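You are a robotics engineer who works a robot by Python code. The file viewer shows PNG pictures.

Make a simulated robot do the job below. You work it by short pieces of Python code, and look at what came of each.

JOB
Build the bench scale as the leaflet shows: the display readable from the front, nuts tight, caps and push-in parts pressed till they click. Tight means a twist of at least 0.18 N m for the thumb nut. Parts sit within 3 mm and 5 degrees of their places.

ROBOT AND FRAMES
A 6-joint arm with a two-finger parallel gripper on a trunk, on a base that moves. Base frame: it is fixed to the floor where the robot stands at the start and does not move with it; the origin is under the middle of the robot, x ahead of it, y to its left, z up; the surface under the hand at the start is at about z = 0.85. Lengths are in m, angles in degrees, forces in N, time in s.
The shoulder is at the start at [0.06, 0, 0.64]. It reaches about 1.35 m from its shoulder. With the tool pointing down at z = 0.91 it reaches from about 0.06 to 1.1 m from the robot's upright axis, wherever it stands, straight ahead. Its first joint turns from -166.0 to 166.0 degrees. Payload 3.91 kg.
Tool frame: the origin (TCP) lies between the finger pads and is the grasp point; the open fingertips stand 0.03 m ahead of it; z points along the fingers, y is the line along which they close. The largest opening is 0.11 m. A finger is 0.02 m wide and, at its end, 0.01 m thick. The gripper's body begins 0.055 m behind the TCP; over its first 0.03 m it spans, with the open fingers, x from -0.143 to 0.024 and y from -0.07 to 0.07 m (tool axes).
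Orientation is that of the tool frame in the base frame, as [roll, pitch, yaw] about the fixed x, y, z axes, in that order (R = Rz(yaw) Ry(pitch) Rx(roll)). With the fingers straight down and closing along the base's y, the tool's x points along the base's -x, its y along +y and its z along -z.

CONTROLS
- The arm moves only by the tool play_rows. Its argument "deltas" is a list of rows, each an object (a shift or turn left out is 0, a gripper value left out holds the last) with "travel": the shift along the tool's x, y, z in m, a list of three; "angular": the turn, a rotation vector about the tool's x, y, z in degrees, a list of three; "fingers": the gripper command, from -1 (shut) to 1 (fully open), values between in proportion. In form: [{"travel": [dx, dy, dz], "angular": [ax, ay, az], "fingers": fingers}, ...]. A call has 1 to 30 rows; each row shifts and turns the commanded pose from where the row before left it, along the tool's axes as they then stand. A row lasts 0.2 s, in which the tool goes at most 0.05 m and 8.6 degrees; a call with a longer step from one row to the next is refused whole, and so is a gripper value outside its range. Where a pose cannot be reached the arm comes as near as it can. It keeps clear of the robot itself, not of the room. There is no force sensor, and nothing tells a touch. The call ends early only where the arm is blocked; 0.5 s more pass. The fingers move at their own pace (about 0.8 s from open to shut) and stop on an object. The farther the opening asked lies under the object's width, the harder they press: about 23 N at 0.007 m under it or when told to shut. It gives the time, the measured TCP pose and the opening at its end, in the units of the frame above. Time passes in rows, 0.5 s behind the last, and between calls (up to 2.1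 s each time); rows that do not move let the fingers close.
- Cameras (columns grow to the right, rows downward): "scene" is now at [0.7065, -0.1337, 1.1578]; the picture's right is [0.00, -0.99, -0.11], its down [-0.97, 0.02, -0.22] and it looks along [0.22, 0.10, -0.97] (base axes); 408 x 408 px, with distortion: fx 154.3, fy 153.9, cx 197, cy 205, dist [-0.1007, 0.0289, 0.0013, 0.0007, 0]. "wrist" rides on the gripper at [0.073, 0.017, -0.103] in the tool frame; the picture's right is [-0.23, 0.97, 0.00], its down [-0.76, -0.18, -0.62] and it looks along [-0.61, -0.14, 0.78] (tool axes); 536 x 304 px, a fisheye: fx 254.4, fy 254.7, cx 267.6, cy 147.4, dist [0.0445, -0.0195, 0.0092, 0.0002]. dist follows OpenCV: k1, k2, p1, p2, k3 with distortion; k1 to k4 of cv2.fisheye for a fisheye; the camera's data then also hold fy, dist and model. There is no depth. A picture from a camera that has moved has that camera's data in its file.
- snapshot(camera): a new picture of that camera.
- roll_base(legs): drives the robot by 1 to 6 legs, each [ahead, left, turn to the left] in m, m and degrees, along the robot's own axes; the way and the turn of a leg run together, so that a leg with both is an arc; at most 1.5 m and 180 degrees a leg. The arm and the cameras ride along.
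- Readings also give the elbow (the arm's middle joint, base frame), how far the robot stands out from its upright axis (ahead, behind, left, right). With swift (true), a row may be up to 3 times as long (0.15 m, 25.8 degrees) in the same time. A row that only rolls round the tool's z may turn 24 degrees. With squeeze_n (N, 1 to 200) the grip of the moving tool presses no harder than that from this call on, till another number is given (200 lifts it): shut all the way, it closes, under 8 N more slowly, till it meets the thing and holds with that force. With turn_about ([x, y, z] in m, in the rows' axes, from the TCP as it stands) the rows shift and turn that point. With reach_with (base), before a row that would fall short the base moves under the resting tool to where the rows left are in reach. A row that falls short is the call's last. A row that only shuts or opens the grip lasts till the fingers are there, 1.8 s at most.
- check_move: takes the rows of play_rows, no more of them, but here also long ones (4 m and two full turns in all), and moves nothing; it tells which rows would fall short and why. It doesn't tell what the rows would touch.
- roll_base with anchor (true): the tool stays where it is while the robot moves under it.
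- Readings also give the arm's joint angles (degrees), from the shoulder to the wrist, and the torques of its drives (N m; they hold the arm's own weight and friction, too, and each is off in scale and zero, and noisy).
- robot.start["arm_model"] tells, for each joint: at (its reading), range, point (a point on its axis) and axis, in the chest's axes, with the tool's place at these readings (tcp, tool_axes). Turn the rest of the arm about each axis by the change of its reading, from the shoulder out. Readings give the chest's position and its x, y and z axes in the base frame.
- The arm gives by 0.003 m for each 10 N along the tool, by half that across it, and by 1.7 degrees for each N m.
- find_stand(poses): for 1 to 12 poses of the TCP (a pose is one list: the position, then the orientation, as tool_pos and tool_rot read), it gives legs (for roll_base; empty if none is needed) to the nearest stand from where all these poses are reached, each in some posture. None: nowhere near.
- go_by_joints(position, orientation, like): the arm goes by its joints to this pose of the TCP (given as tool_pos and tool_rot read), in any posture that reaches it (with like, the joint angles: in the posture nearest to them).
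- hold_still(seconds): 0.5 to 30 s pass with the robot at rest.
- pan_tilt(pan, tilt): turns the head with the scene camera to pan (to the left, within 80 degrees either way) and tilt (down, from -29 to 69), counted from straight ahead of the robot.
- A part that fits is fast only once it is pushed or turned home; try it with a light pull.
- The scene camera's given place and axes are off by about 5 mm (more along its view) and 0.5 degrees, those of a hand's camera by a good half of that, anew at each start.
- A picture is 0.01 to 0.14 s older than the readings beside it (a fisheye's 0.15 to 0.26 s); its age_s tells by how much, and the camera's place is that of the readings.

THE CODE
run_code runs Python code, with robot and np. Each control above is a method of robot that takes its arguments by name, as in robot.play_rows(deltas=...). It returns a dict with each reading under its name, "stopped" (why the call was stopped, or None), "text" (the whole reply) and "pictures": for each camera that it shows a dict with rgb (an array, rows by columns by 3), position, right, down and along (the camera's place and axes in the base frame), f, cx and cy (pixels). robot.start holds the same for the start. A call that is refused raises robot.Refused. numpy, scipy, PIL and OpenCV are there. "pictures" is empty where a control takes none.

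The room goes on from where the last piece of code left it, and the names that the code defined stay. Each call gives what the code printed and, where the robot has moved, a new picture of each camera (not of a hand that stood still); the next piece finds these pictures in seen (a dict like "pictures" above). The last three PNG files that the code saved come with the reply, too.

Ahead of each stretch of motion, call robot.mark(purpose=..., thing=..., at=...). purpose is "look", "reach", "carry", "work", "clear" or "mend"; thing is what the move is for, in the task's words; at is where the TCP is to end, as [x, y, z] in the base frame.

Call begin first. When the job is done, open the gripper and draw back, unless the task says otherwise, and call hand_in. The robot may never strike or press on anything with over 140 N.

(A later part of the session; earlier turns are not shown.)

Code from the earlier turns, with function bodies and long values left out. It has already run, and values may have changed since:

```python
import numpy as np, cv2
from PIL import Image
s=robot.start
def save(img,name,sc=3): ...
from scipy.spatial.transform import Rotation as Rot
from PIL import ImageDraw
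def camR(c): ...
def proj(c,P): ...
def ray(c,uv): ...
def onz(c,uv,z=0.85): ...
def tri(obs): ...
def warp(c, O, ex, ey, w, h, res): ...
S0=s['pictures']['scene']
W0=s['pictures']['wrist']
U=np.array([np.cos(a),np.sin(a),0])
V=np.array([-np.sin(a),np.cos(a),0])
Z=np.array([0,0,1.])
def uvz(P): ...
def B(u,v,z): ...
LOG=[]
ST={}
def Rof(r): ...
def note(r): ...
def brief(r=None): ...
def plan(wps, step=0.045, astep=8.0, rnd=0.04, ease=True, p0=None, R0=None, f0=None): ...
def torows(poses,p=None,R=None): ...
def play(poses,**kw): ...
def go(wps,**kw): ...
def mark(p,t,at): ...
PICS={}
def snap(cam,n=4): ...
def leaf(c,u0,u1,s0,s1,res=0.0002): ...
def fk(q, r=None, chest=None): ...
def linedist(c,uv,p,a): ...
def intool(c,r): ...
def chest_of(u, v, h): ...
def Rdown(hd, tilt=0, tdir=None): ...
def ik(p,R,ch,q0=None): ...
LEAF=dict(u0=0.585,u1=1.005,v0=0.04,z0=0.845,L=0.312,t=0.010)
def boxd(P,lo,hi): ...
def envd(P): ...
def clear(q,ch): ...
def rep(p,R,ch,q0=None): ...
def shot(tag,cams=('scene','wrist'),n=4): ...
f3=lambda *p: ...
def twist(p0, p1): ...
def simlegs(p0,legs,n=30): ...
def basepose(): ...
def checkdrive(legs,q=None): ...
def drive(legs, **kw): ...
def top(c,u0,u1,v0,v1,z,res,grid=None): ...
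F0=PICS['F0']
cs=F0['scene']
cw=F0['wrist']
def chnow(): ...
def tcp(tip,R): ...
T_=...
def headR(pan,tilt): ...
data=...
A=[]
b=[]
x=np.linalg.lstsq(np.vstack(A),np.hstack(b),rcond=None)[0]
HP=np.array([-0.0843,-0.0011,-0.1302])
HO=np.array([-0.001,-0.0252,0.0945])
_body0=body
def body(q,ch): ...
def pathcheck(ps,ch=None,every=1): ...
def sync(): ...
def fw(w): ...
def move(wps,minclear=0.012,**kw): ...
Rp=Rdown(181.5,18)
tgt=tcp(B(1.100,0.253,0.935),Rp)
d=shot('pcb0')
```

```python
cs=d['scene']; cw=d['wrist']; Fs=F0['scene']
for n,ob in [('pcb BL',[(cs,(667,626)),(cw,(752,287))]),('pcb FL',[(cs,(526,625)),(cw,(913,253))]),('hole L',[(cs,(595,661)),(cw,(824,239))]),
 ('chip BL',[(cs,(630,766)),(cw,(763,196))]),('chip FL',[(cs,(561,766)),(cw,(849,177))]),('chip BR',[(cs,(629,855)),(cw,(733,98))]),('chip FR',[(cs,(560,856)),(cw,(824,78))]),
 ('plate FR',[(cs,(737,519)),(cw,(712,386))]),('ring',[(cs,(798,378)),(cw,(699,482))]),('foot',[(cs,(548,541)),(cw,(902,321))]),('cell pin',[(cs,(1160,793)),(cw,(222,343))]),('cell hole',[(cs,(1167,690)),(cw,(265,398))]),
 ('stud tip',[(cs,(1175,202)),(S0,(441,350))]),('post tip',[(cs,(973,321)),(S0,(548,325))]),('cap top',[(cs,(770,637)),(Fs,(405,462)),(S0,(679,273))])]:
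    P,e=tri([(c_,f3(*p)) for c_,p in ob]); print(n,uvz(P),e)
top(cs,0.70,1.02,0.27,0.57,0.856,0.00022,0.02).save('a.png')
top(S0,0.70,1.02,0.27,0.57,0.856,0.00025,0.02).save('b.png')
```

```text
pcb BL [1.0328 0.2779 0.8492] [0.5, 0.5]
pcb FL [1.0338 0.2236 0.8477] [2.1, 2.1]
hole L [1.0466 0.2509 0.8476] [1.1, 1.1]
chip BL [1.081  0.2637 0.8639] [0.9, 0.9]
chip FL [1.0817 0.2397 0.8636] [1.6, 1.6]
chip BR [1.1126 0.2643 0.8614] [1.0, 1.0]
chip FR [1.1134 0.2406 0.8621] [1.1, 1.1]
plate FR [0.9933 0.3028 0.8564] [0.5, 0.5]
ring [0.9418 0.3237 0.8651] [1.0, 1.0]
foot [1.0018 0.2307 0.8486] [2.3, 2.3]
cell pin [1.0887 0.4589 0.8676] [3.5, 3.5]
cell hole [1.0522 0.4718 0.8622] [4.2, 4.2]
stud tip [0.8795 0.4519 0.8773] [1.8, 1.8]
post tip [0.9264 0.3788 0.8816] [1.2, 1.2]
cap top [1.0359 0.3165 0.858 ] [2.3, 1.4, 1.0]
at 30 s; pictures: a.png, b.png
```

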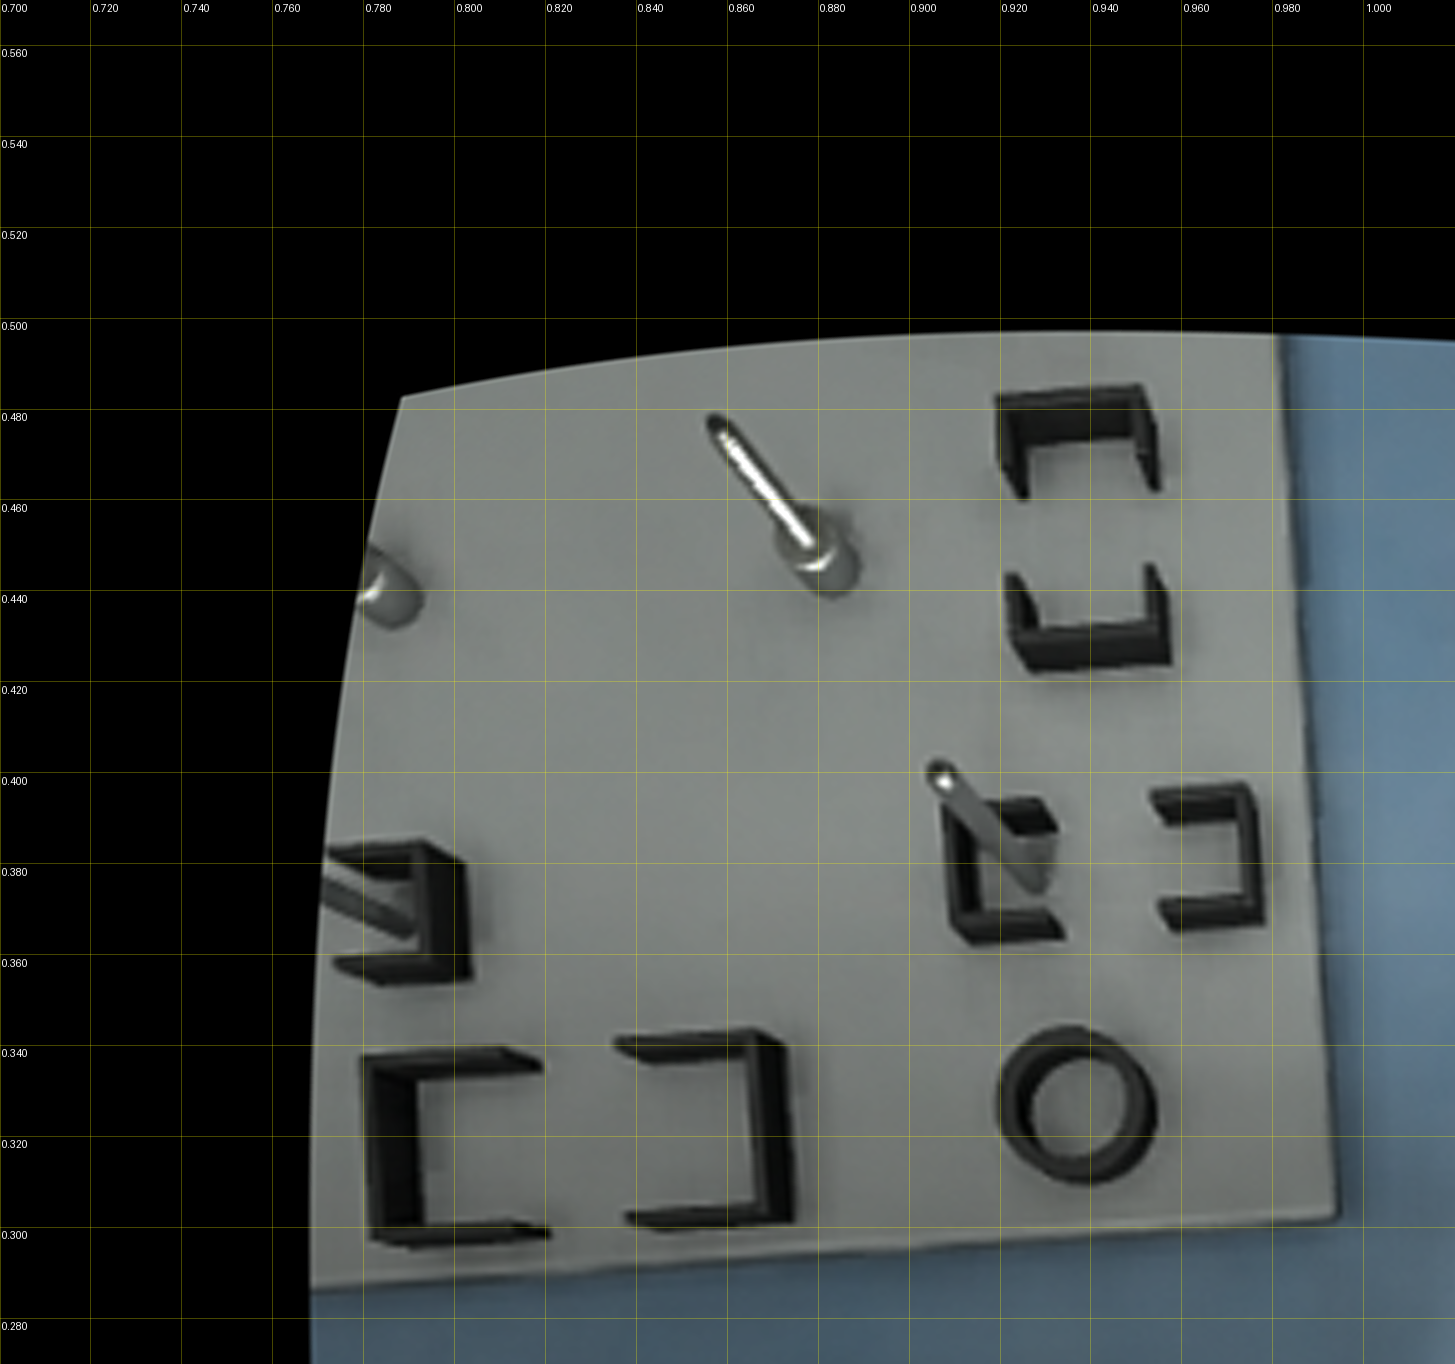

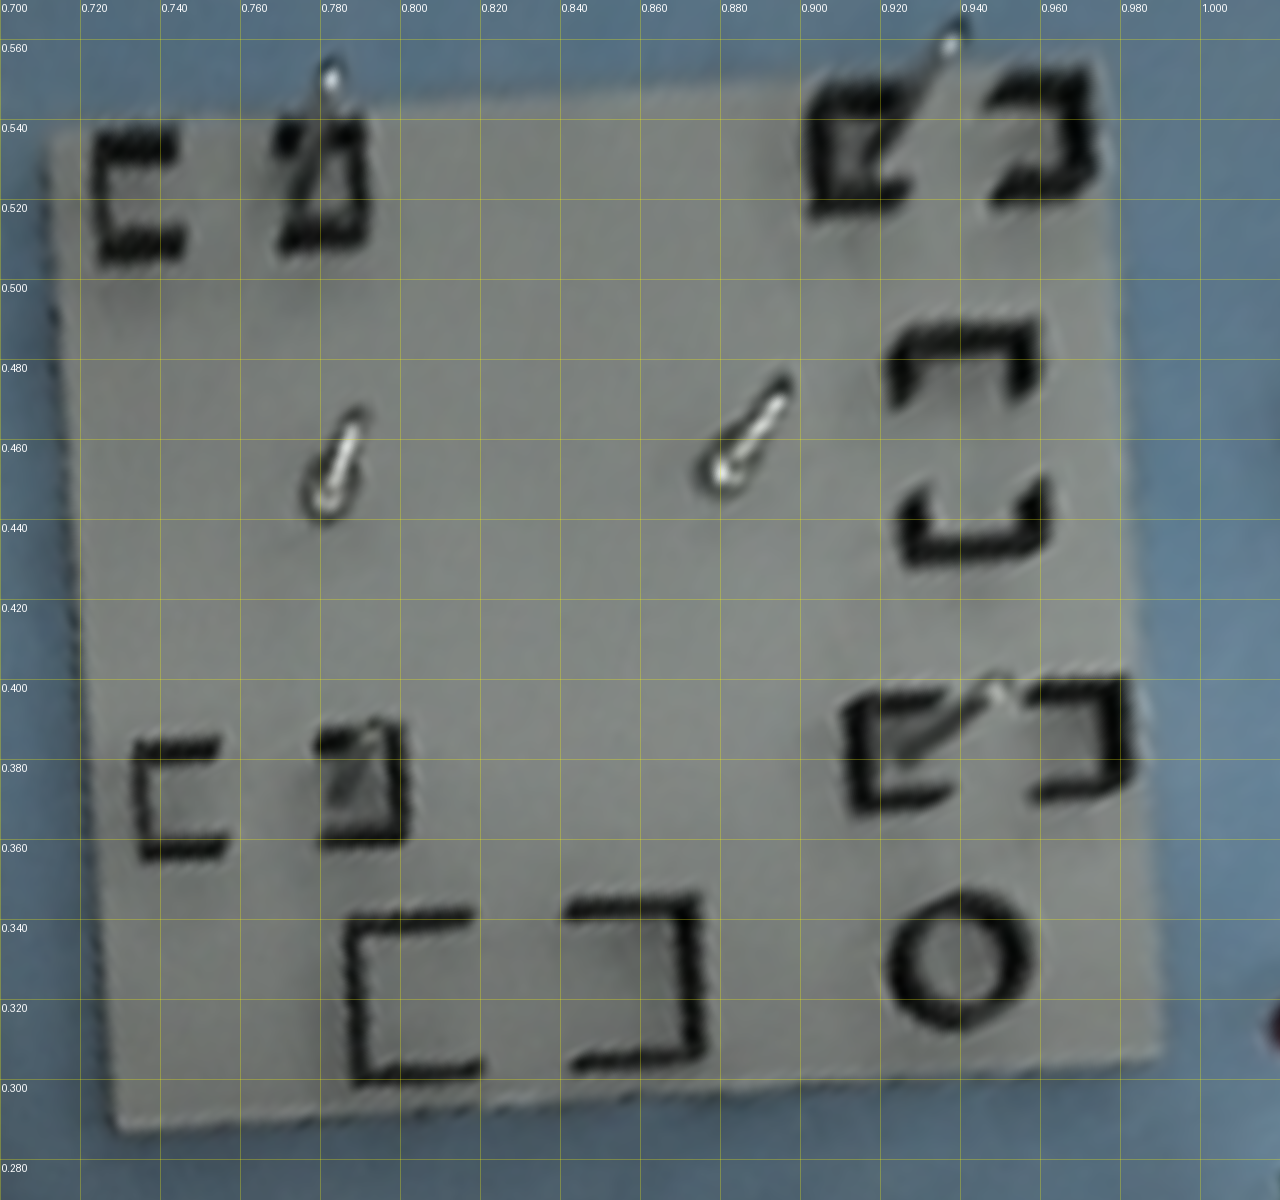

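```python
import os
src=r'''
from scipy.ndimage import map_coordinates, gaussian_filter
COL=dict(table=(95,125,150),plate=(130,135,130),black=(25,25,25),green=(40,110,55),red=(190,35,35),yellow=(210,170,30),brass=(110,80,20),white=(215,215,200),lcd=(140,165,120),lime=(130,200,50),metal=None,finger=(70,75,72),hole=(30,35,35),occ=None,dchip=(60,60,55))
CN=list(COL); CI={k:i for i,k in enumerate(CN)}
BF=np.stack([U,V,Z],1)
def rz(a): a=np.radians(a); return np.array([[np.cos(a),-np.sin(a),0],[np.sin(a),np.cos(a),0],[0,0,1.]])
def rv(x,y,z):
    v=np.radians([x,y,z]); t=np.sqrt(v@v)
    if t<1e-12: return np.eye(3)
    k=v/t; K=np.array([[0,-k[2],k[1]],[k[2],0,-k[0]],[-k[1],k[0],0]]); return np.eye(3)+np.sin(t)*K+(1-np.cos(t))*K@K
# primitives in mm in the object's frame: (type, centre, half sizes, colour, crease)
def bx(x0,x1,y0,y1,z0,z1,col,cr=0): return (0,((x0+x1)/2,(y0+y1)/2,(z0+z1)/2),(abs(x1-x0)/2,abs(y1-y0)/2,abs(z1-z0)/2),col,cr)
def cy(x,y,r,z0,z1,col,cr=0): return (1,(x,y,(z0+z1)/2),(r,r,abs(z1-z0)/2),col,cr)
def sp(x,y,z,r,col): return (2,(x,y,z),(r,r,r),col,0)
def cbr(x,y,L,W,t,h,g,along):
    o=[]
    for s_ in (-1,1):
        for a0,a1,b0,b1 in [(L,L+t,-W-t,W+t),(g,L+t,W,W+t),(g,L+t,-W-t,-W)]:
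            if along=='x': o.append(bx(x+s_*a0,x+s_*a1,y+b0,y+b1,0,h,'black'))
            else: o.append(bx(x+b0,x+b1,y+s_*a0,y+s_*a1,0,h,'black'))
    return o
def sh_plate(p):
    o=[bx(-p['P.hx'],p['P.hx'],-p['P.hy'],p['P.hy'],-p['P.t'],0,'plate',1)]
    for sx in (-1,1):
        for y in (p['P.yF'],p['P.yB']):
            o+=cbr(p['P.c0']+sx*p['P.cx'],y,p['P.cL'],p['P.cW'],p['P.w'],p['P.h'],p['P.g'],'x')
            x=p['P.c0']+sx*(p['P.cx']-p['P.po']); o+=[cy(x,y,p['P.pr'],0,p['P.ph']-p['P.pr'],'metal'),sp(x,y,p['P.ph']-p['P.pr'],p['P.pr'],'metal')]
        x=p['P.sx']+sx*p['P.sd']; y=p['P.sy']
        o+=[cy(x,y,p['P.or'],0,p['P.oh'],'metal'),cy(x,y,p['P.sr'],0,p['P.sh']-p['P.sr'],'metal'),sp(x,y,p['P.sh']-p['P.sr'],p['P.sr'],'metal')]
    o+=cbr(p['P.bx'],p['P.by'],p['P.bL'],p['P.bW'],p['P.w'],p['P.h'],p['P.bg'],'y')
    o+=cbr(p['P.dx'],p['P.dy'],p['P.dL'],p['P.dW'],p['P.w'],p['P.h'],p['P.dg'],'x')
    o.append((3,(p['P.rx'],p['P.ry'],p['P.rh']/2),(p['P.ro'],p['P.ri'],p['P.rh']/2),'black',0))
    return o
def sh_pcb(p):
    t=p['B.t']; o=[bx(-p['B.hx'],p['B.hx'],-p['B.hy'],p['B.hy'],0,t,'green'),bx(-p['B.cx'],p['B.cx'],-p['B.cy'],p['B.cy'],t,t+p['B.ch']-.01,'occ'),bx(-p['B.cx'],p['B.cx'],-p['B.cy'],p['B.cy'],t+p['B.ch']-.02,t+p['B.ch'],'white')]
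    for s_ in (-1,1):
        o.append(cy(s_*p['B.hd'],0,p['B.hr'],t,t+.02,'hole'))
        o.append(bx(s_*(p['B.kx']-p['B.ka']),s_*(p['B.kx']+p['B.ka']),-s_*(p['B.ky']-p['B.kb']),-s_*(p['B.ky']+p['B.kb']),t,t+p['B.kh'],'dchip'))
    return o
def sh_cell(p):
    L,W,H=p['C.L'],p['C.W'],p['C.H']
    return [bx(-L,L,-W,W,0,H,'metal',1),bx(-p['C.b'],p['C.b'],-W-p['C.e'],W+p['C.e'],0,H+p['C.e'],'white'),cy(-p['C.ho'],0,p['C.hr'],H,H+.02,'hole'),cy(p['C.po'],0,p['C.pr'],H,H+p['C.ph']-p['C.pr'],'metal'),sp(p['C.po'],0,H+p['C.ph']-p['C.pr'],p['C.pr'],'metal')]
def sh_cap(p): return [cy(0,0,p['R.r'],0,p['R.h'],'red',1)]
def sh_bump(p): return [cy(0,0,p['K.r'],0,p['K.h'],'black')]
def sh_nut(p): return [cy(0,0,p['N.r'],0,p['N.h'],'brass'),cy(0,0,p['N.hr'],p['N.h'],p['N.h']+.02,'hole')]
def sh_level(p): return [cy(0,0,p['L.r'],0,p['L.h'],'white'),cy(0,0,p['L.gr'],p['L.h'],p['L.h']+p['L.gh'],'lime')]
def sh_batt(p): return [bx(-p['Y.L'],p['Y.L'],-p['Y.W'],p['Y.W'],0,p['Y.H'],'yellow',1),bx(-p['Y.b'],p['Y.b'],-p['Y.W']-p['Y.e'],p['Y.W']+p['Y.e'],0,p['Y.H']+p['Y.e'],'black')]
def sh_disp(p): return [bx(-p['D.L'],p['D.L'],-p['D.W'],p['D.W'],0,p['D.H'],'black'),bx(-p['D.a'],p['D.a'],p['D.y0'],p['D.y1'],p['D.H'],p['D.H']+.3,'lcd')]
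def sh_platter(p): return [bx(-p['T.L'],p['T.L'],-p['T.W'],p['T.W'],-p['T.H'],0,'metal',1)]
def sh_table(p): return [bx(-620,620,-328,328,-30,0,'table')]
def sh_hand(p,w):
    o=[bx(-30,26,-72,72,-150,-52,'occ')]
    for s_ in (-1,1):
        o+=[bx(-11,11,s_*(w/2-.3),s_*(w/2+12),0,30.5,'occ'),bx(-13,13,s_*(w/2-.3),s_*(w/2+19),-55,4,'occ')]
    return o
SH=dict(plate=sh_plate,pcb=sh_pcb,cell=sh_cell,cap=sh_cap,bump=sh_bump,nut=sh_nut,level=sh_level,batt=sh_batt,disp=sh_disp,platter=sh_platter,table=sh_table)
PRE=dict(plate='P.',pcb='B.',cell='C.',cap='R.',bump='K.',nut='N.',level='L.',batt='Y.',disp='D.',platter='T.',table='TT.')
AX=('x','y','z','a','b','c')
def pose6(p,n): return np.array([p.get(n+'.x',0),p.get(n+'.y',0),p.get(n+'.z',0)])/1000, rv(p.get(n+'.a',0),p.get(n+'.b',0),0)@rz(p.get(n+'.c',0))
def toolpose(p,d):
    # true tool pose in the bench frame
    r=d['r']; x=uvz(r['tool_pos']); R=BF.T@Rof(r)
    t,Q=pose6(p,d['tag']+'#'); x=x+t; R=Q@R
    t,Q=pose6(p,d['stand']+'@'); o=np.array([0.85,0.42,0.85]); return o+Q@(x-o)+t,Q@R
def camintool(p,d,cam):
    if cam=='scene':
        H=d.get('H'); H=headR(*d['r']['head pan, tilt']) if H is None else H
        t,Q=pose6(p,'hp'); t2,Q2=pose6(p,'sc'); _,Q3=pose6(p,d.get('hk','h0')+'%'); H=Q@H@Q3
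        return HP+t+H@(HO+t2),H@Q2
    t,Q=pose6(p,'wc'); return WP+t,WR@Q
def camof(p,d,cam):
    x,R=toolpose(p,d); t,Q=camintool(p,d,cam); c=dict(d[cam]); R=R@Q
    c['position']=x+R@Q.T@t; c['right'],c['down'],c['along']=R.T; return c
def objpose(p,d,name):
    kind,par=OBJ[name]; t,Q=pose6(p,name)
    if kind=='table' or par=='table': t=t+[0,0,p['ZT']/1000]
    if par=='table': 
        if kind=='plate': t=t+[0,0,p['P.t']/1000]
        return t,Q
    if par=='tool': x,R=toolpose(p,d); R=R@np.diag([-1.,1,-1])
    else: x,R=objpose(p,d,par)
    return x+R@t,R@Q
def prims(p,d,name):
    if name=='hand': L=sh_hand(p,d['r']['grip_width']*1000); x,R=toolpose(p,d)
    else: L=SH[OBJ[name][0]](p); x,R=objpose(p,d,name)
    return dict(ty=np.array([l[0] for l in L]),C=np.array([l[1] for l in L],float)/1000@R.T+x,S=np.array([l[2] for l in L],float)/1000,R=R,col=np.array([CI[l[3]] for l in L]),cr=np.array([l[4] for l in L]))
def cast(o,D,PR):
    n=len(D); T=np.full(n,1e9); col=np.full(n,-1); pid=np.full(n,-1); face=np.zeros(n,int); k=0
    with np.errstate(all='ignore'):
      for pr in PR.values():
        Dl=D@pr['R']; Ol=(o-pr['C'])@pr['R']
        for i,ty in enumerate(pr['ty']):
            k+=1; S=pr['S'][i]; O=Ol[i]; rad2=S@S; b=Dl@O; m=np.nonzero(O@O-b*b<rad2*1.01)[0]
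            if not len(m): continue
            E=Dl[m]
            if ty==0:
                a=(-S-O)/E; b=(S-O)/E; lo=np.minimum(a,b); t0=lo.max(1); t1=np.maximum(a,b).min(1); f=lo.argmax(1); ok=(t0<t1)&(t0>0)
            elif ty==2:
                b=E@O; q=b*b-O@O+S[0]**2; t0=-b-np.sqrt(q); ok=(q>0)&(t0>0); f=np.zeros(len(m),int)
            else:
                A=E[:,0]**2+E[:,1]**2; b=E[:,:2]@O[:2]; q=b*b-A*(O[:2]@O[:2]-S[0]**2); c0=(-b-np.sqrt(q))/A; c1=(-b+np.sqrt(q))/A
                za=(-S[2]-O[2])/E[:,2]; zb=(S[2]-O[2])/E[:,2]; z0=np.minimum(za,zb); t0=np.maximum(c0,z0); t1=np.minimum(c1,np.maximum(za,zb)); f=(z0>c0)*2
                if ty==3:
                    q2=b*b-A*(O[:2]@O[:2]-S[1]**2); i0=(-b-np.sqrt(q2))/A; i1=(-b+np.sqrt(q2))/A; ins=(q2>0)&(t0>i0)&(t0<i1); t0=np.where(ins,i1,t0); f=np.where(ins,1,f)
                ok=(q>0)&(t0<t1)&(t0>0)
            ok&=t0<T[m]; j=m[ok]; T[j]=t0[ok]; col[j]=pr['col'][i]; pid[j]=k; face[j]=f[ok]
    return T,col,pid,face
def samples(pr,c,dens=2.0):
    idx=[];co=[];tg=[];rs=[]
    for i,ty in enumerate(pr['ty']):
        if CN[pr['col'][i]] in('occ','table'): continue
        S=pr['S'][i]; O=(c['position']-pr['C'][i])@pr['R']; k=c['f']/max(np.linalg.norm(O),0.03)/dens
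        def add(a,b,inner=0): idx.append(np.full(len(a),i)); co.append(a); tg.append(b); rs.append(np.full(len(a),inner))
        if ty==0:
            for ax_ in range(3):
                n=int(min(2*S[ax_]*k,45)); 
                if n<1: continue
                o1,o2=[j for j in range(3) if j!=ax_]
                for s1 in(-1,1):
                    for s2 in(-1,1):
                        if O[o1]*s1<S[o1] and O[o2]*s2<S[o2]: continue
                        a=np.zeros((n,3)); a[:,ax_]=(np.arange(n)+.5)/n*2-1; a[:,o1]=s1; a[:,o2]=s2; b=np.zeros((n,3)); b[:,ax_]=1; add(a,b)
        elif ty==2:
            n=max(int(6.28*S[0]*k),6); th=np.arange(n)/n*6.283; e1=np.cross(O,[.3,.2,1]); e1/=np.linalg.norm(e1); e2=np.cross(O,e1); e2/=np.linalg.norm(e2)
            add(np.outer(np.cos(th),e1)+np.outer(np.sin(th),e2),np.outer(-np.sin(th),e1)+np.outer(np.cos(th),e2))
        else:
            for inner in ((0,1) if ty==3 else (0,)):
                n=max(int(6.28*S[inner]*k),10); th=np.arange(n)/n*6.283
                for z in ((1,) if S[2]<5e-5 else (-1,1)): add(np.c_[np.cos(th),np.sin(th),np.full(n,z)],np.c_[-np.sin(th),np.cos(th),np.zeros(n)],inner)
            dd=np.hypot(O[0],O[1]); n=int(2*S[2]*k)
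            if dd>S[0] and n>0:
                for s_ in(-1,1):
                    th=np.arctan2(O[1],O[0])+s_*np.arccos(S[0]/dd); add(np.c_[np.full(n,np.cos(th)),np.full(n,np.sin(th)),(np.arange(n)+.5)/n*2-1],np.tile([0,0,1.],(n,1)))
    if not idx: return None
    return dict(i=np.concatenate(idx),co=np.vstack(co),tg=np.vstack(tg),inner=np.concatenate(rs))
def spts(pr,sm):
    S=pr['S'][sm['i']].copy(); t3=pr['ty'][sm['i']]==3; rr=np.where(sm['inner']==1,S[:,1],S[:,0]); S[t3,0]=rr[t3]; S[t3,1]=rr[t3]
    return pr['C'][sm['i']]+(S*sm['co'])@pr['R'].T
def visible(p,d,cam,names):
    c=camof(p,d,cam); PR={n:prims(p,d,n) for n in dict.fromkeys(list(d['objs'])+['table','hand'])}; out={}; h,w=c['rgb'].shape[:2]
    crs=np.r_[0,np.concatenate([x['cr'] for x in PR.values()])]
    for n in names:
        if n not in PR: continue
        pr=PR[n]; sm=samples(pr,c)
        if sm is None: continue
        P=spts(pr,sm); uv=proj(c,P); t=proj(c,P+sm['tg']@pr['R'].T*2e-4)-uv; tl=np.linalg.norm(t,axis=1); nn=np.c_[-t[:,1],t[:,0]]/np.maximum(tl,1e-9)[:,None]
        ok=(uv[:,0]>4)&(uv[:,0]<w-5)&(uv[:,1]>4)&(uv[:,1]<h-5)&(tl>1e-3)
        if cam=='wrist': ok&=(uv[:,1]<WMASK(uv[:,0]))&(np.hypot(uv[:,0]-268,uv[:,1]-152)<285)
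        j=np.nonzero(ok)[0]
        if not len(j): continue
        D=P[j]-c['position']; L=np.linalg.norm(D,axis=1); T,_,_,_=cast(c['position'],D/L[:,None],PR); j=j[T>L-6e-4]
        if not len(j): continue
        res=[cast(c['position'],ray(c,uv[j]+nn[j]*e),PR) for e in(-1.6,-.35,.35,1.6)]
        ca,cb=res[1][1],res[2][1]; pa,pb=res[1][2],res[2][2]
        keep=(ca!=cb)|((pa==pb)&(res[1][3]!=res[2][3])&(crs[np.maximum(pa,0)]==1))|((pa!=pb)&(ca==CI['metal'])&(abs(res[1][0]-res[2][0])>0.004))
        keep&=(res[0][1]==ca)&(res[3][1]==cb)
        wh=(ca==CI['white'])|(cb==CI['white']); nh=len(PR['hand']['ty']); hand=lambda x:x>len(crs)-1-nh
        keep&=~(hand(res[0][2])|hand(res[3][2]))&(((ca!=CI['occ'])&(cb!=CI['occ']))|wh)
        j=j[keep]
        if len(j): out[n]=dict(sm={k:v[j] for k,v in sm.items()},uv=uv[j],n=nn[j],ca=ca[keep],cb=cb[keep])
    return c,out
def WMASK(x): return np.interp(x,[0,95,100,260,460,536],[300,300,210,191,153,150])
CARR=np.array([COL[k] if COL[k] else (np.nan,)*3 for k in CN]+[(np.nan,)*3],float)
def search(d,cam,e,rng):
    key='_f'+cam
    if key not in d: d[key]=[__import__('scipy.ndimage').ndimage.spline_filter(gaussian_filter(d[cam]['rgb'][...,k].astype(float),0.5)) for k in range(3)]
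    ss=np.arange(-rng-.75,rng+.76,.25); n=e['n']; t=np.c_[n[:,1],-n[:,0]]; I=0
    for o in(-.7,0,.7):
        X=e['uv'][:,None]+n[:,None]*ss[None,:,None]+t[:,None]*o
        I=I+np.stack([map_coordinates(ch,[X[...,1],X[...,0]],order=3,prefilter=False,mode='nearest') for ch in d[key]],-1)/3
    G=(I[:,4:]-I[:,:-4]); ss=ss[2:-2]
    w=CARR[e['cb']]-CARR[e['ca']]; nw=np.linalg.norm(w,axis=1); known=np.nan_to_num(nw)>1; w=np.nan_to_num(w/np.maximum(np.nan_to_num(nw),1)[:,None])
    for k_,sg in (('ca',1),('cb',-1)):
        for nm,sgn in(('black',1),('white',-1)):
            m=~known&(e[k_]==CI[nm]); w[m]=sg*sgn*0.577; known=known|m
    Rr=np.where(known[:,None],np.einsum('nsk,nk->ns',G,w),np.linalg.norm(G,axis=2))
    pk=(Rr[:,1:-1]>=Rr[:,:-2])&(Rr[:,1:-1]>Rr[:,2:]); sc=np.where(pk,Rr[:,1:-1],0)*np.exp(-.5*(ss[1:-1]/(rng*.9))**2); j=sc.argmax(1)+1; ar=np.arange(len(j))
    a,b,c_=Rr[ar,j-1],Rr[ar,j],Rr[ar,j+1]; off=ss[j]+.25*np.clip(.5*(a-c_)/np.minimum(a-2*b+c_,-1e-6),-1,1)
    wt=np.clip((b-5)/30,0,1)*(sc.max(1)>0)*np.where(known,1,.45)
    wt*=np.where((e['ca']==CI['hole'])|(e['cb']==CI['hole']),.4,1)
    return off,wt
def deps(name):
    kind,par=OBJ[name]; o=[PRE[kind],name+'.','ZT']
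    if par not in('table','tool'): o+=[par+'.','P.t']+([OBJ[par][1]+'.'] if OBJ[par][1] not in('table','tool') else [])
    return tuple(o)
def fit(views,free,rngs=(4,3,2,1.5,1.5),sig=0.5,verbose=True,p=None,prior0=None):
    # views: list of (stop, cam, object names); free: {param: prior sigma or (mean, sigma)}
    p=PM if p is None else p; keys=list(free); ki={k:i for i,k in enumerate(keys)}
    for k in keys: p.setdefault(k,0.0)
    mu=np.array([free[k][0] if isinstance(free[k],tuple) else p[k] for k in keys]); sg=np.array([free[k][1] if isinstance(free[k],tuple) else free[k] for k in keys])
    for rng in rngs:
        H=np.diag(1/sg**2); g=(mu-np.array([p[k] for k in keys]))/sg**2; Js=[]; stat=[]
        for d,cam,names in views:
            c,E=visible(p,d,cam,names); ck=[k for k in keys if k.startswith((d['tag']+'#.',d['stand']+'@.')+(('sc.','hp.',d.get('hk','h0')+'%.') if cam=='scene' else ('wc.',)))]
            cp={}
            for k in ck: p[k]+=.02; cp[k]=camof(p,d,cam); p[k]-=.02
            for n,e in E.items():
                off,wt=search(d,cam,e,rng); m=wt>0
                if m.sum()<2: continue
                P0=spts(prims(p,d,n),e['sm']); J=np.zeros((len(off),len(keys))); dp=deps(n); held=OBJ[n][1]=='tool'
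                for k in keys:
                    ino=k.startswith(dp) or (held and k in cp and ('#' in k or '@' in k))
                    if not(ino or k in cp): continue
                    P=P0
                    if ino: p[k]+=.02; P=spts(prims(p,d,n),e['sm']); p[k]-=.02
                    J[:,ki[k]]=((proj(cp.get(k,c),P)-e['uv'])*e['n']).sum(1)/.02
                Js.append((J[m],off[m],wt[m])); stat.append((d['tag'],cam[0],n))
        if not Js: print('no edges'); return
        J=np.vstack([x[0] for x in Js]); y=np.concatenate([x[1] for x in Js]); w0=np.concatenate([x[2] for x in Js]); dx=np.zeros(len(keys)); cc=max(.35,rng*.25)
        for it in range(8):
            w=w0/(1+((y-J@dx)/(cc*(2.5 if it<2 else 1)))**2)/sig**2; A=H+J.T@(J*w[:,None]); dx=np.linalg.solve(A,g+J.T@(w*y))
        for k,x in zip(keys,dx): p[k]+=x
    sd=dict(zip(keys,np.sqrt(np.diag(np.linalg.inv(A)))))
    if verbose:
        print(' | '.join('%s %s %s n%d %.2f'%(*s_,len(x[1]),np.median(abs(x[1]-x[0]@dx))) for s_,x in zip(stat,Js)))
    return sd
def show(sd,pre=''):
    print(', '.join('%s %.2f±%.2f'%(k,PM[k],v) for k,v in sd.items() if k.startswith(pre)))
def overlay(d,cam,names=None,box=None,sc=3,gain=1.0):
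    c,E=visible(PM,d,cam,names or d['objs']); img=np.clip(c['rgb']*gain,0,255).astype(np.uint8); h,w=img.shape[:2]; x0,y0,x1,y1=[int(x) for x in (box or (0,0,w,h))]
    im=Image.fromarray(img).crop((x0,y0,x1,y1)).resize((int((x1-x0)*sc),int((y1-y0)*sc)),Image.BICUBIC); dr=ImageDraw.Draw(im)
    for e in E.values():
        for q in (e['uv']-[x0,y0]+.5)*sc-.5: dr.rectangle([q[0]-.6,q[1]-.6,q[0]+.6,q[1]+.6],fill=(255,0,255))
    return im
def F6(n,st,sr,zero=False,ax=AX): return {n+'.'+a:((0.,st if a in'xyz' else sr) if zero else (st if a in'xyz' else sr)) for a in ax}
def put(name,kind,par,x,y,z=0,c=0,a=0,b=0):
    OBJ[name]=(kind,par)
    for k,v in zip(AX,(x,y,z,a,b,c)): PM[name+'.'+k]=float(v)
'''
open('vis.py','w').write(src); exec(src)
OBJ={}; PM={'ZT':850.}
PM.update({'P.'+k:float(v) for k,v in dict(hx=131,hy=125,t=6,yF=-47,yB=104,c0=1,cx=89,cL=30.5,cW=11,w=3,h=8,g=12,po=18,pr=2.5,ph=30,sx=-18,sd=50,sy=28,oh=8,sr=2.5,sh=26,bx=91,by=28,bL=24,bW=13,bg=11,dx=-27,dy=-98,dL=40,dW=17,dg=12,rx=80,ry=-98.5,ro=16,ri=12.5,rh=8).items()}); PM['P.or']=6.
PM.update({'B.'+k:float(v) for k,v in dict(hx=65,hy=27,t=3,cx=16,cy=12,ch=13,hd=50,hr=3.7,kx=28,ky=19,ka=5,kb=4,kh=1.5).items()})
PM.update({'C.L':30.,'C.W':10.,'C.H':18.,'C.b':8.,'C.e':.3,'C.ho':18.,'C.hr':3.5,'C.po':21.,'C.pr':2.5,'C.ph':8.,'R.r':7.5,'R.h':14.,'K.r':11.,'K.h':24.,'N.r':13.,'N.h':12.,'N.hr':3.,'L.r':12.,'L.h':20.,'L.gr':10.,'L.gh':.5,'Y.L':23.,'Y.W':12.,'Y.H':20.,'Y.b':7.,'Y.e':.3,'D.L':39.,'D.W':16.,'D.H':18.,'D.a':34.,'D.y0':-5.,'D.y1':13.,'T.L':125.,'T.W':90.,'T.H':14.})
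put('table','table','table',985,338); put('plate','plate','table',851.5,421,c=3.9); put('pcb','pcb','table',1097,251.5,c=1.5)
put('capB','cap','table',1035,316); put('capC','cap','table',1222,217); put('capD','cap','table',1133,50); put('capA','cap','table',469,415)
put('cellC','cell','table',1070,465,c=-20); put('platter','platter','table',1326,367,z=35)
WP=np.mean([intool(x[1],x[2])[0] for x in data if x[1] is not None],0); WR=Rof(s).T@camR(W0)@rv(0,0,0)
S0d={'tag':'S0','r':s,'scene':S0,'wrist':W0,'stand':'s0','hk':'hS'}; PICS['S0']=S0d
F0.update(stand='F1',hk='hF'); d.update(stand='F1',hk='h0')
for x in (S0d,F0,d): x['objs']=['plate','pcb','capA','capB','capC','capD','cellC','platter']
overlay(d,'scene').save('a.png'); overlay(d,'wrist').save('b.png'); overlay(S0d,'scene',box=(60,0,300,240),sc=5).save('c.png')
```

```text
at 30 s; pictures: a.png, b.png, c.png
```

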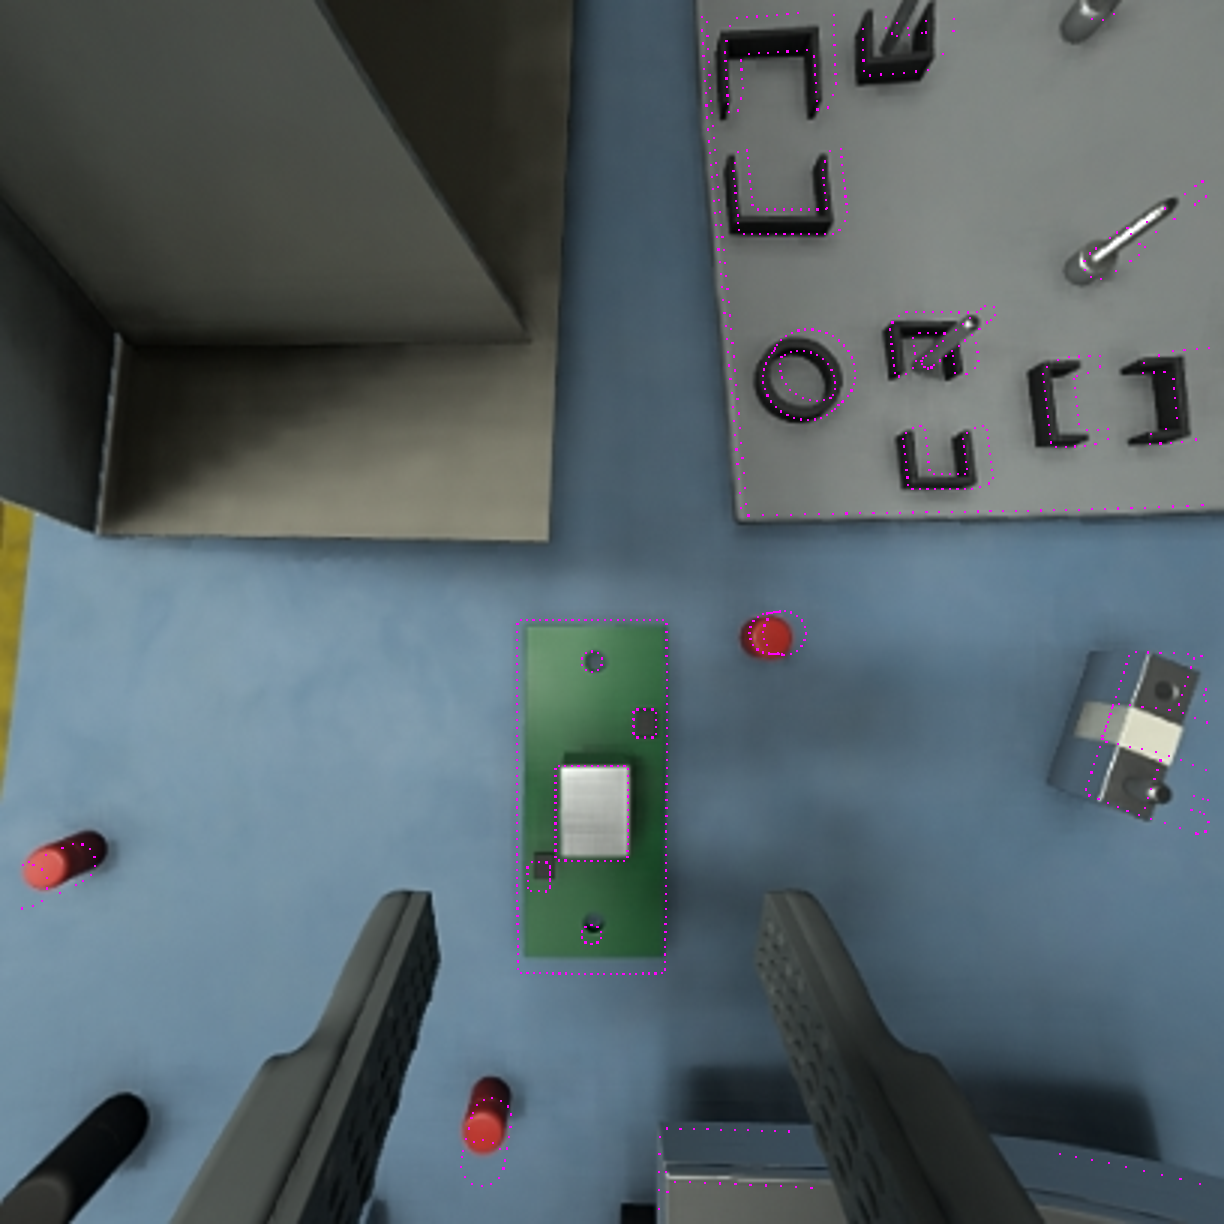

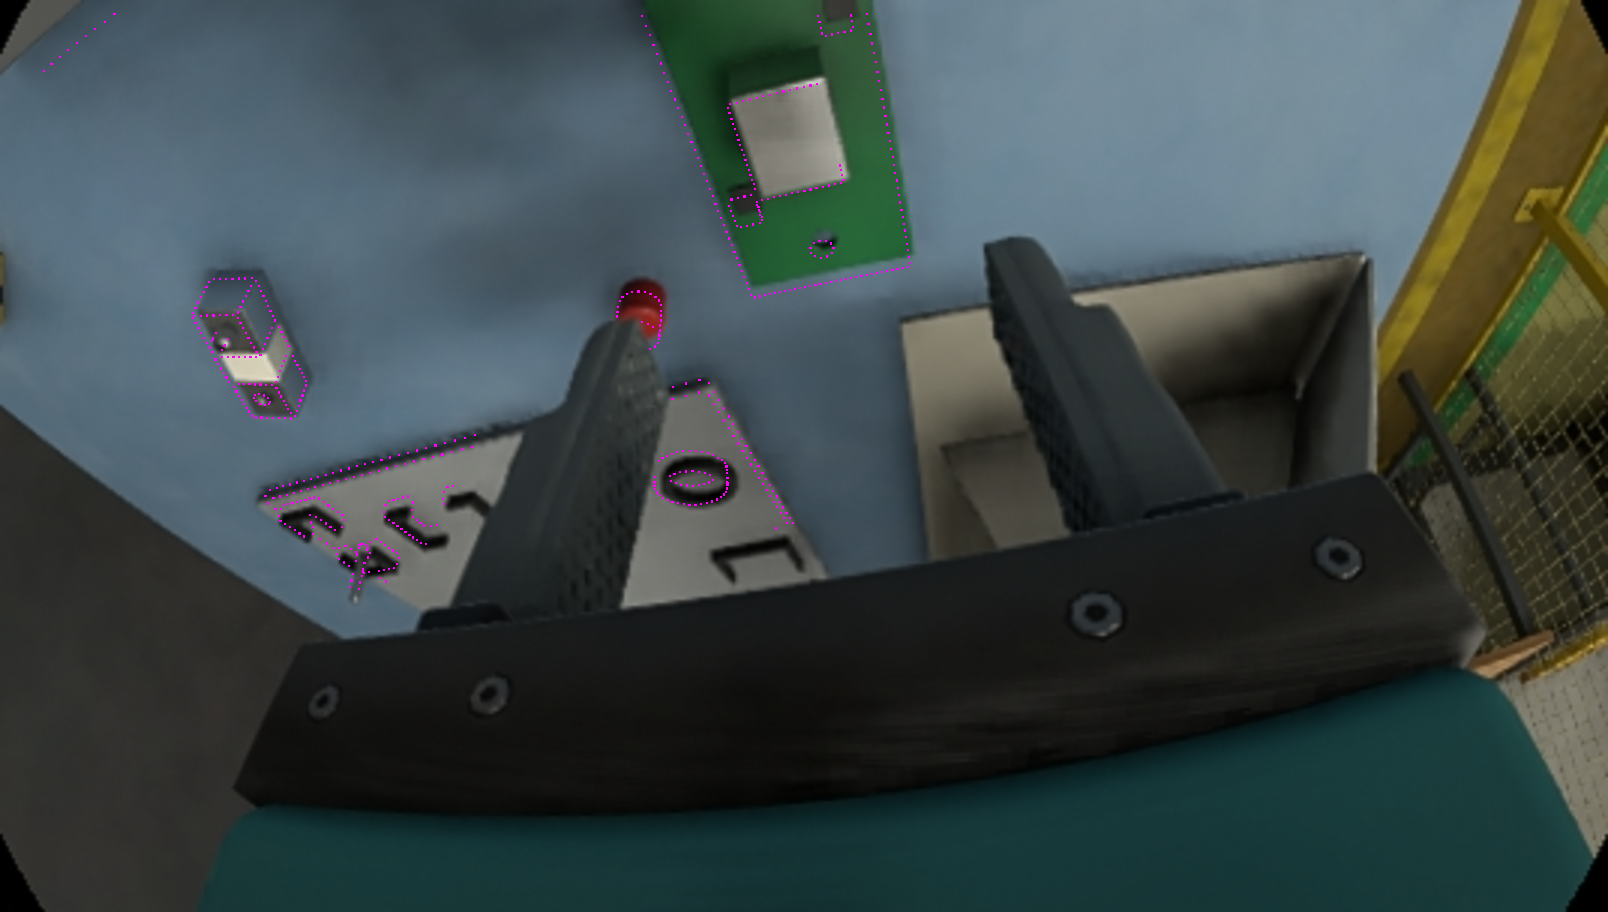

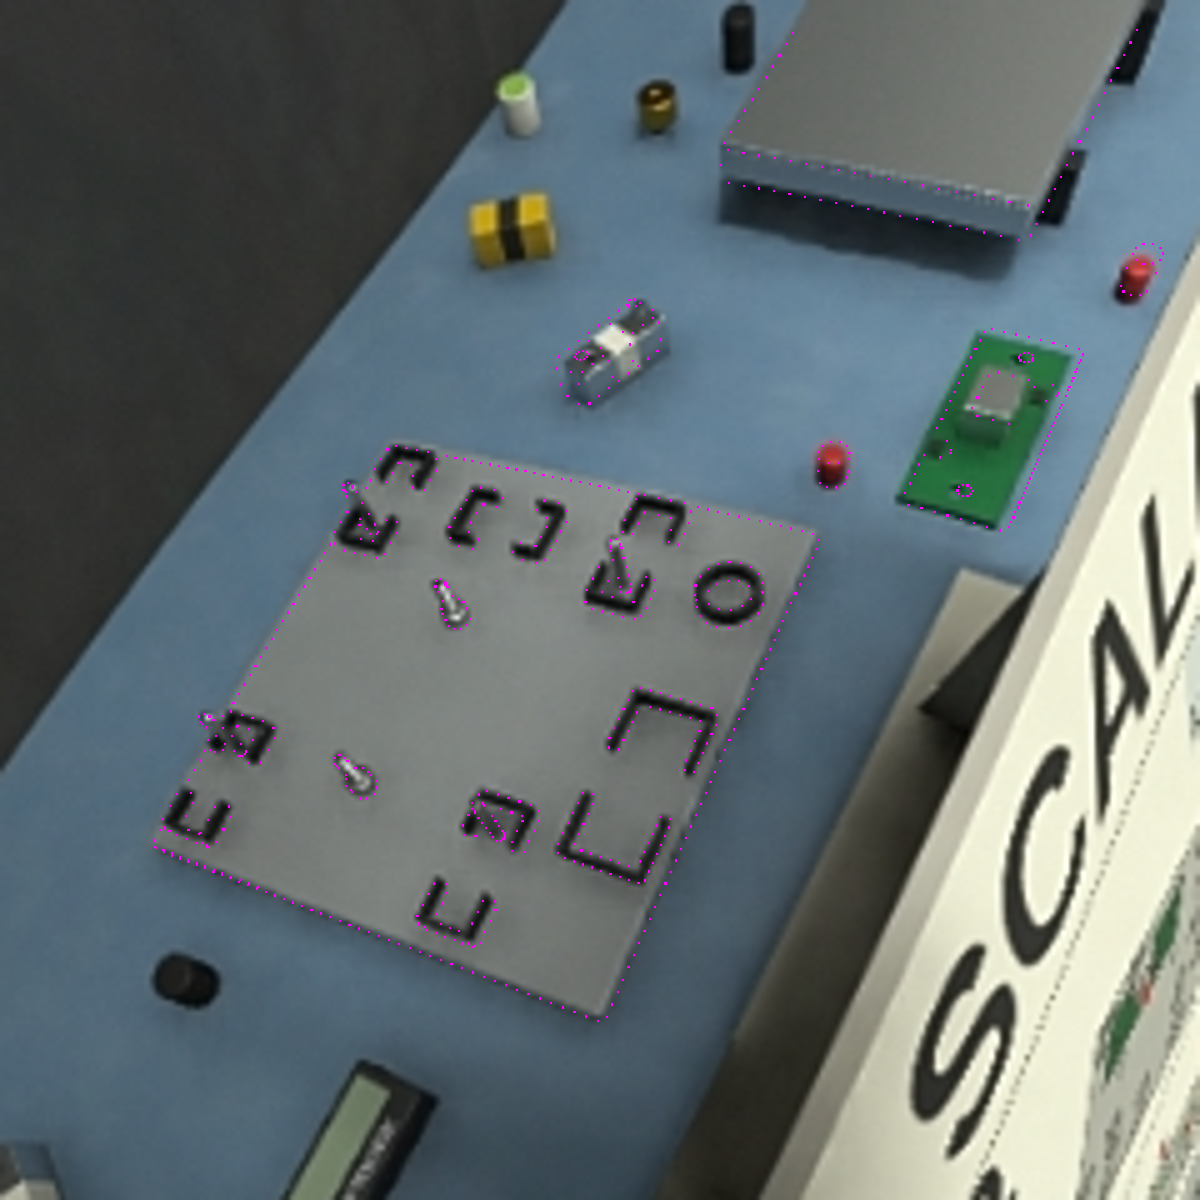

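```python
import time
STOPS=[S0d,F0,d]
def calibfree(stops):
    fr={}
    fr.update({'sc.x':(0.,3),'sc.y':(0.,3),'sc.z':(0.,6)}); fr.update(F6('sc',0,.5,True,'abc')); fr.update(F6('wc',2.5,.4,True)); fr.update(F6('hp',.4,.05,True))
    for x in stops:
        fr.update(F6(x['tag']+'#',.6,.1,True)); fr.update(F6(x['hk']+'%',0,.07,True,'ab'))
        if x['stand']!='F1': fr.update(F6(x['stand']+'@',2,.15,True,'xyc'))
    fr['ZT']=(850.,5); return fr
def objfree(names,s_=5,a=5):
    fr={}
    for n in names:
        fr.update(F6(n,s_,a,ax='xy' if OBJ[n][0] in('cap','bump','nut','level') else 'xyc'))
    return fr
def shapefree(pre,sg=1.5): return {k:sg for k in PM if k.startswith(pre)}
PM['sc.z']=-4
views=[(x,cam,x['objs']) for x in STOPS for cam in('scene','wrist')]
t0=time.time(); fr=calibfree(STOPS); fr.update(objfree(d['objs'])); fr['platter.z']=5
sd=fit(views,fr,rngs=(6,5,4,3)); print(time.time()-t0)
for pre in('P.','B.','C.','R.','T.'): fr.update(shapefree(pre))
fr['P.c0']=(0.,1e-3); PM['P.c0']=0
sd=fit(views,fr,rngs=(4,3,3,2,2,1.5,1.5)); print(time.time()-t0); show(sd)
overlay(d,'scene').save('a.png'); overlay(d,'wrist').save('b.png')
```

```text
S0 s plate n612 0.43 | S0 s pcb n113 0.19 | S0 s capA n18 0.54 | S0 s capB n17 0.19 | S0 s capC n17 0.42 | S0 s capD n15 0.38 | S0 s cellC n57 0.57 | S0 s platter n66 0.84 | S0 w plate n52 0.70 | S0 w capA n23 0.42 | F0 s plate n280 0.35 | F0 s pcb n106 0.36 | F0 s capA n13 1.26 | F0 s capB n18 0.27 | F0 s capC n19 0.25 | F0 s capD n16 0.38 | F0 s cellC n55 0.68 | F0 s platter n170 0.16 | F0 w plate n58 0.71 | F0 w pcb n159 0.13 | F0 w capB n17 0.13 | F0 w capC n21 0.30 | F0 w platter n176 0.53 | pcb0 s plate n520 0.71 | pcb0 s pcb n248 0.35 | pcb0 s capB n36 0.26 | pcb0 s capC n27 0.22 | pcb0 s capD n22 0.23 | pcb0 s cellC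 n108 0.76 | pcb0 s platter n39 0.25 | pcb0 w plate n266 0.75 | pcb0 w pcb n227 0.32 | pcb0 w capB n27 1.29 | pcb0 w cellC n147 0.58
11.366052627563477
S0 s plate n602 0.13 | S0 s pcb n113 0.16 | S0 s capA n18 0.07 | S0 s capB n15 0.19 | S0 s capC n17 0.20 | S0 s capD n15 0.08 | S0 s cellC n52 0.37 | S0 s platter n71 0.26 | S0 w plate n51 0.50 | S0 w capA n24 0.12 | F0 s plate n288 0.17 | F0 s pcb n109 0.18 | F0 s capA n11 0.46 | F0 s capB n16 0.20 | F0 s capC n19 0.12 | F0 s capD n16 0.18 | F0 s cellC n45 0.47 | F0 s platter n170 0.11 | F0 w plate n62 0.17 | F0 w pcb n161 0.13 | F0 w capB n17 0.12 | F0 w capC n20 0.17 | F0 w platter n149 0.23 | pcb0 s plate n532 0.10 | pcb0 s pcb n251 0.18 | pcb0 s capB n35 0.14 | pcb0 s capC n25 0.18 | pcb0 s capD n25 0.25 | pcb0 s cellC n105 0.18 | pcb0 s platter n38 0.16 | pcb0 w plate n198 0.15 | pcb0 w pcb n204 0.12 | pcb0 w capB n29 0.21 | pcb0 w cellC n140 0.25
32.22168779373169
sc.x -0.93±0.77, sc.y 2.04±0.79, sc.z -8.04±0.84, sc.a -0.15±0.09, sc.b 0.30±0.09, sc.c -0.19±0.10, wc.x -2.97±0.76, wc.y -3.53±0.70, wc.z 2.51±0.99, wc.a 0.27±0.08, wc.b 0.01±0.09, wc.c 0.18±0.08, hp.x 0.05±0.39, hp.y 0.04±0.39, hp.z -0.04±0.39, hp.a 0.03±0.05, hp.b -0.03±0.05, hp.c 0.00±0.05, S0#.x 0.01±0.59, S0#.y -0.08±0.59, S0#.z 0.00±0.47, S0#.a -0.08±0.07, S0#.b -0.00±0.07, S0#.c -0.01±0.08, hS%.a -0.02±0.05, hS%.b 0.02±0.05, s0@.x 0.16±1.53, s0@.y -0.91±1.49, s0@.c -0.00±0.10, F0#.x -0.04±0.57, F0#.y -0.05±0.57, F0#.z -0.14±0.50, F0#.a 0.03±0.08, F0#.b -0.01±0.07, F0#.c 0.02±0.07, hF%.a 0.00±0.05, hF%.b -0.01±0.05, pcb0#.x -0.08±0.56, pcb0#.y 0.08±0.55, pcb0#.z 0.12±0.46, pcb0#.a -0.02±0.07, pcb0#.b 0.11±0.07, pcb0#.c -0.02±0.07, h0%.a 0.01±0.05, h0%.b -0.00±0.06, ZT 851.30±1.12, plate.x 851.87±0.97, plate.y 420.19±0.96, plate.c 4.09±0.10, pcb.x 1099.72±0.70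, pcb.y 252.90±0.69, pcb.c 1.32±0.12, capA.x 466.76±1.45, capA.y 411.35±1.42, capB.x 1038.84±0.76, capB.y 315.27±0.75, capC.x 1223.80±0.72, capC.y 215.54±0.69, capD.x 1134.14±0.75, capD.y 46.55±0.78, cellC.x 1071.48±0.84, cellC.y 459.61±0.88, cellC.c -20.65±0.35, platter.x 1330.69±0.76, platter.y 367.77±0.78, platter.c 0.02±0.12, platter.z 38.20±0.30, P.hx 132.79±0.28, P.hy 124.16±0.31, P.t 8.24±0.25, P.yF -46.64±0.25, P.yB 103.37±0.33, P.c0 -0.00±0.00, P.cx 89.99±0.19, P.cL 30.79±0.13, P.cW 10.76±0.10, P.w 2.59±0.12, P.h 6.49±0.14, P.g 12.26±0.20, P.po 17.94±0.20, P.pr 2.95±0.13, P.ph 28.41±0.53, P.sx -18.57±0.34, P.sd 49.81±0.32, P.sy 26.65±0.45, P.oh 8.05±0.75, P.sr 1.39±0.29, P.sh 25.68±0.45, P.bx 90.03±0.22, P.by 28.27±0.27, P.bL 24.66±0.14, P.bW 13.69±0.14, P.bg 12.36±0.41, P.dx -30.06±0.16, P.dy -99.74±0.29, P.dL 40.69±0.15, P.dW 17.70±0.11, P.dg 12.31±0.57, P.rx 79.86±0.21, P.ry -99.53±0.30, P.ro 16.38±0.12, P.ri 12.13±0.14, P.rh 5.45±0.26, P.or 5.42±0.38, B.hx 64.77±0.18, B.hy 27.15±0.07, B.t 1.08±0.26, B.cx 15.58±0.07, B.cy 11.61±0.07, B.ch 18.63±0.21, B.hd 50.13±0.32, B.hr 4.21±0.23, B.kx 27.42±0.28, B.ky 18.99±0.20, B.ka 4.81±0.30, B.kb 4.02±0.18, B.kh 2.72±0.70, C.L 29.94±0.25, C.W 9.36±0.12, C.H 17.98±0.26, C.b 7.74±0.12, C.e 0.21±0.11, C.ho 17.66±0.77, C.hr 2.94±0.59, C.po 20.52±0.41, C.pr 1.96±0.28, C.ph 9.41±0.41, R.r 7.72±0.07, R.h 11.81±0.25, T.L 124.94±0.25, T.W 89.48±0.21, T.H 14.75±0.25
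at 30 s; pictures: a.png, b.png
```

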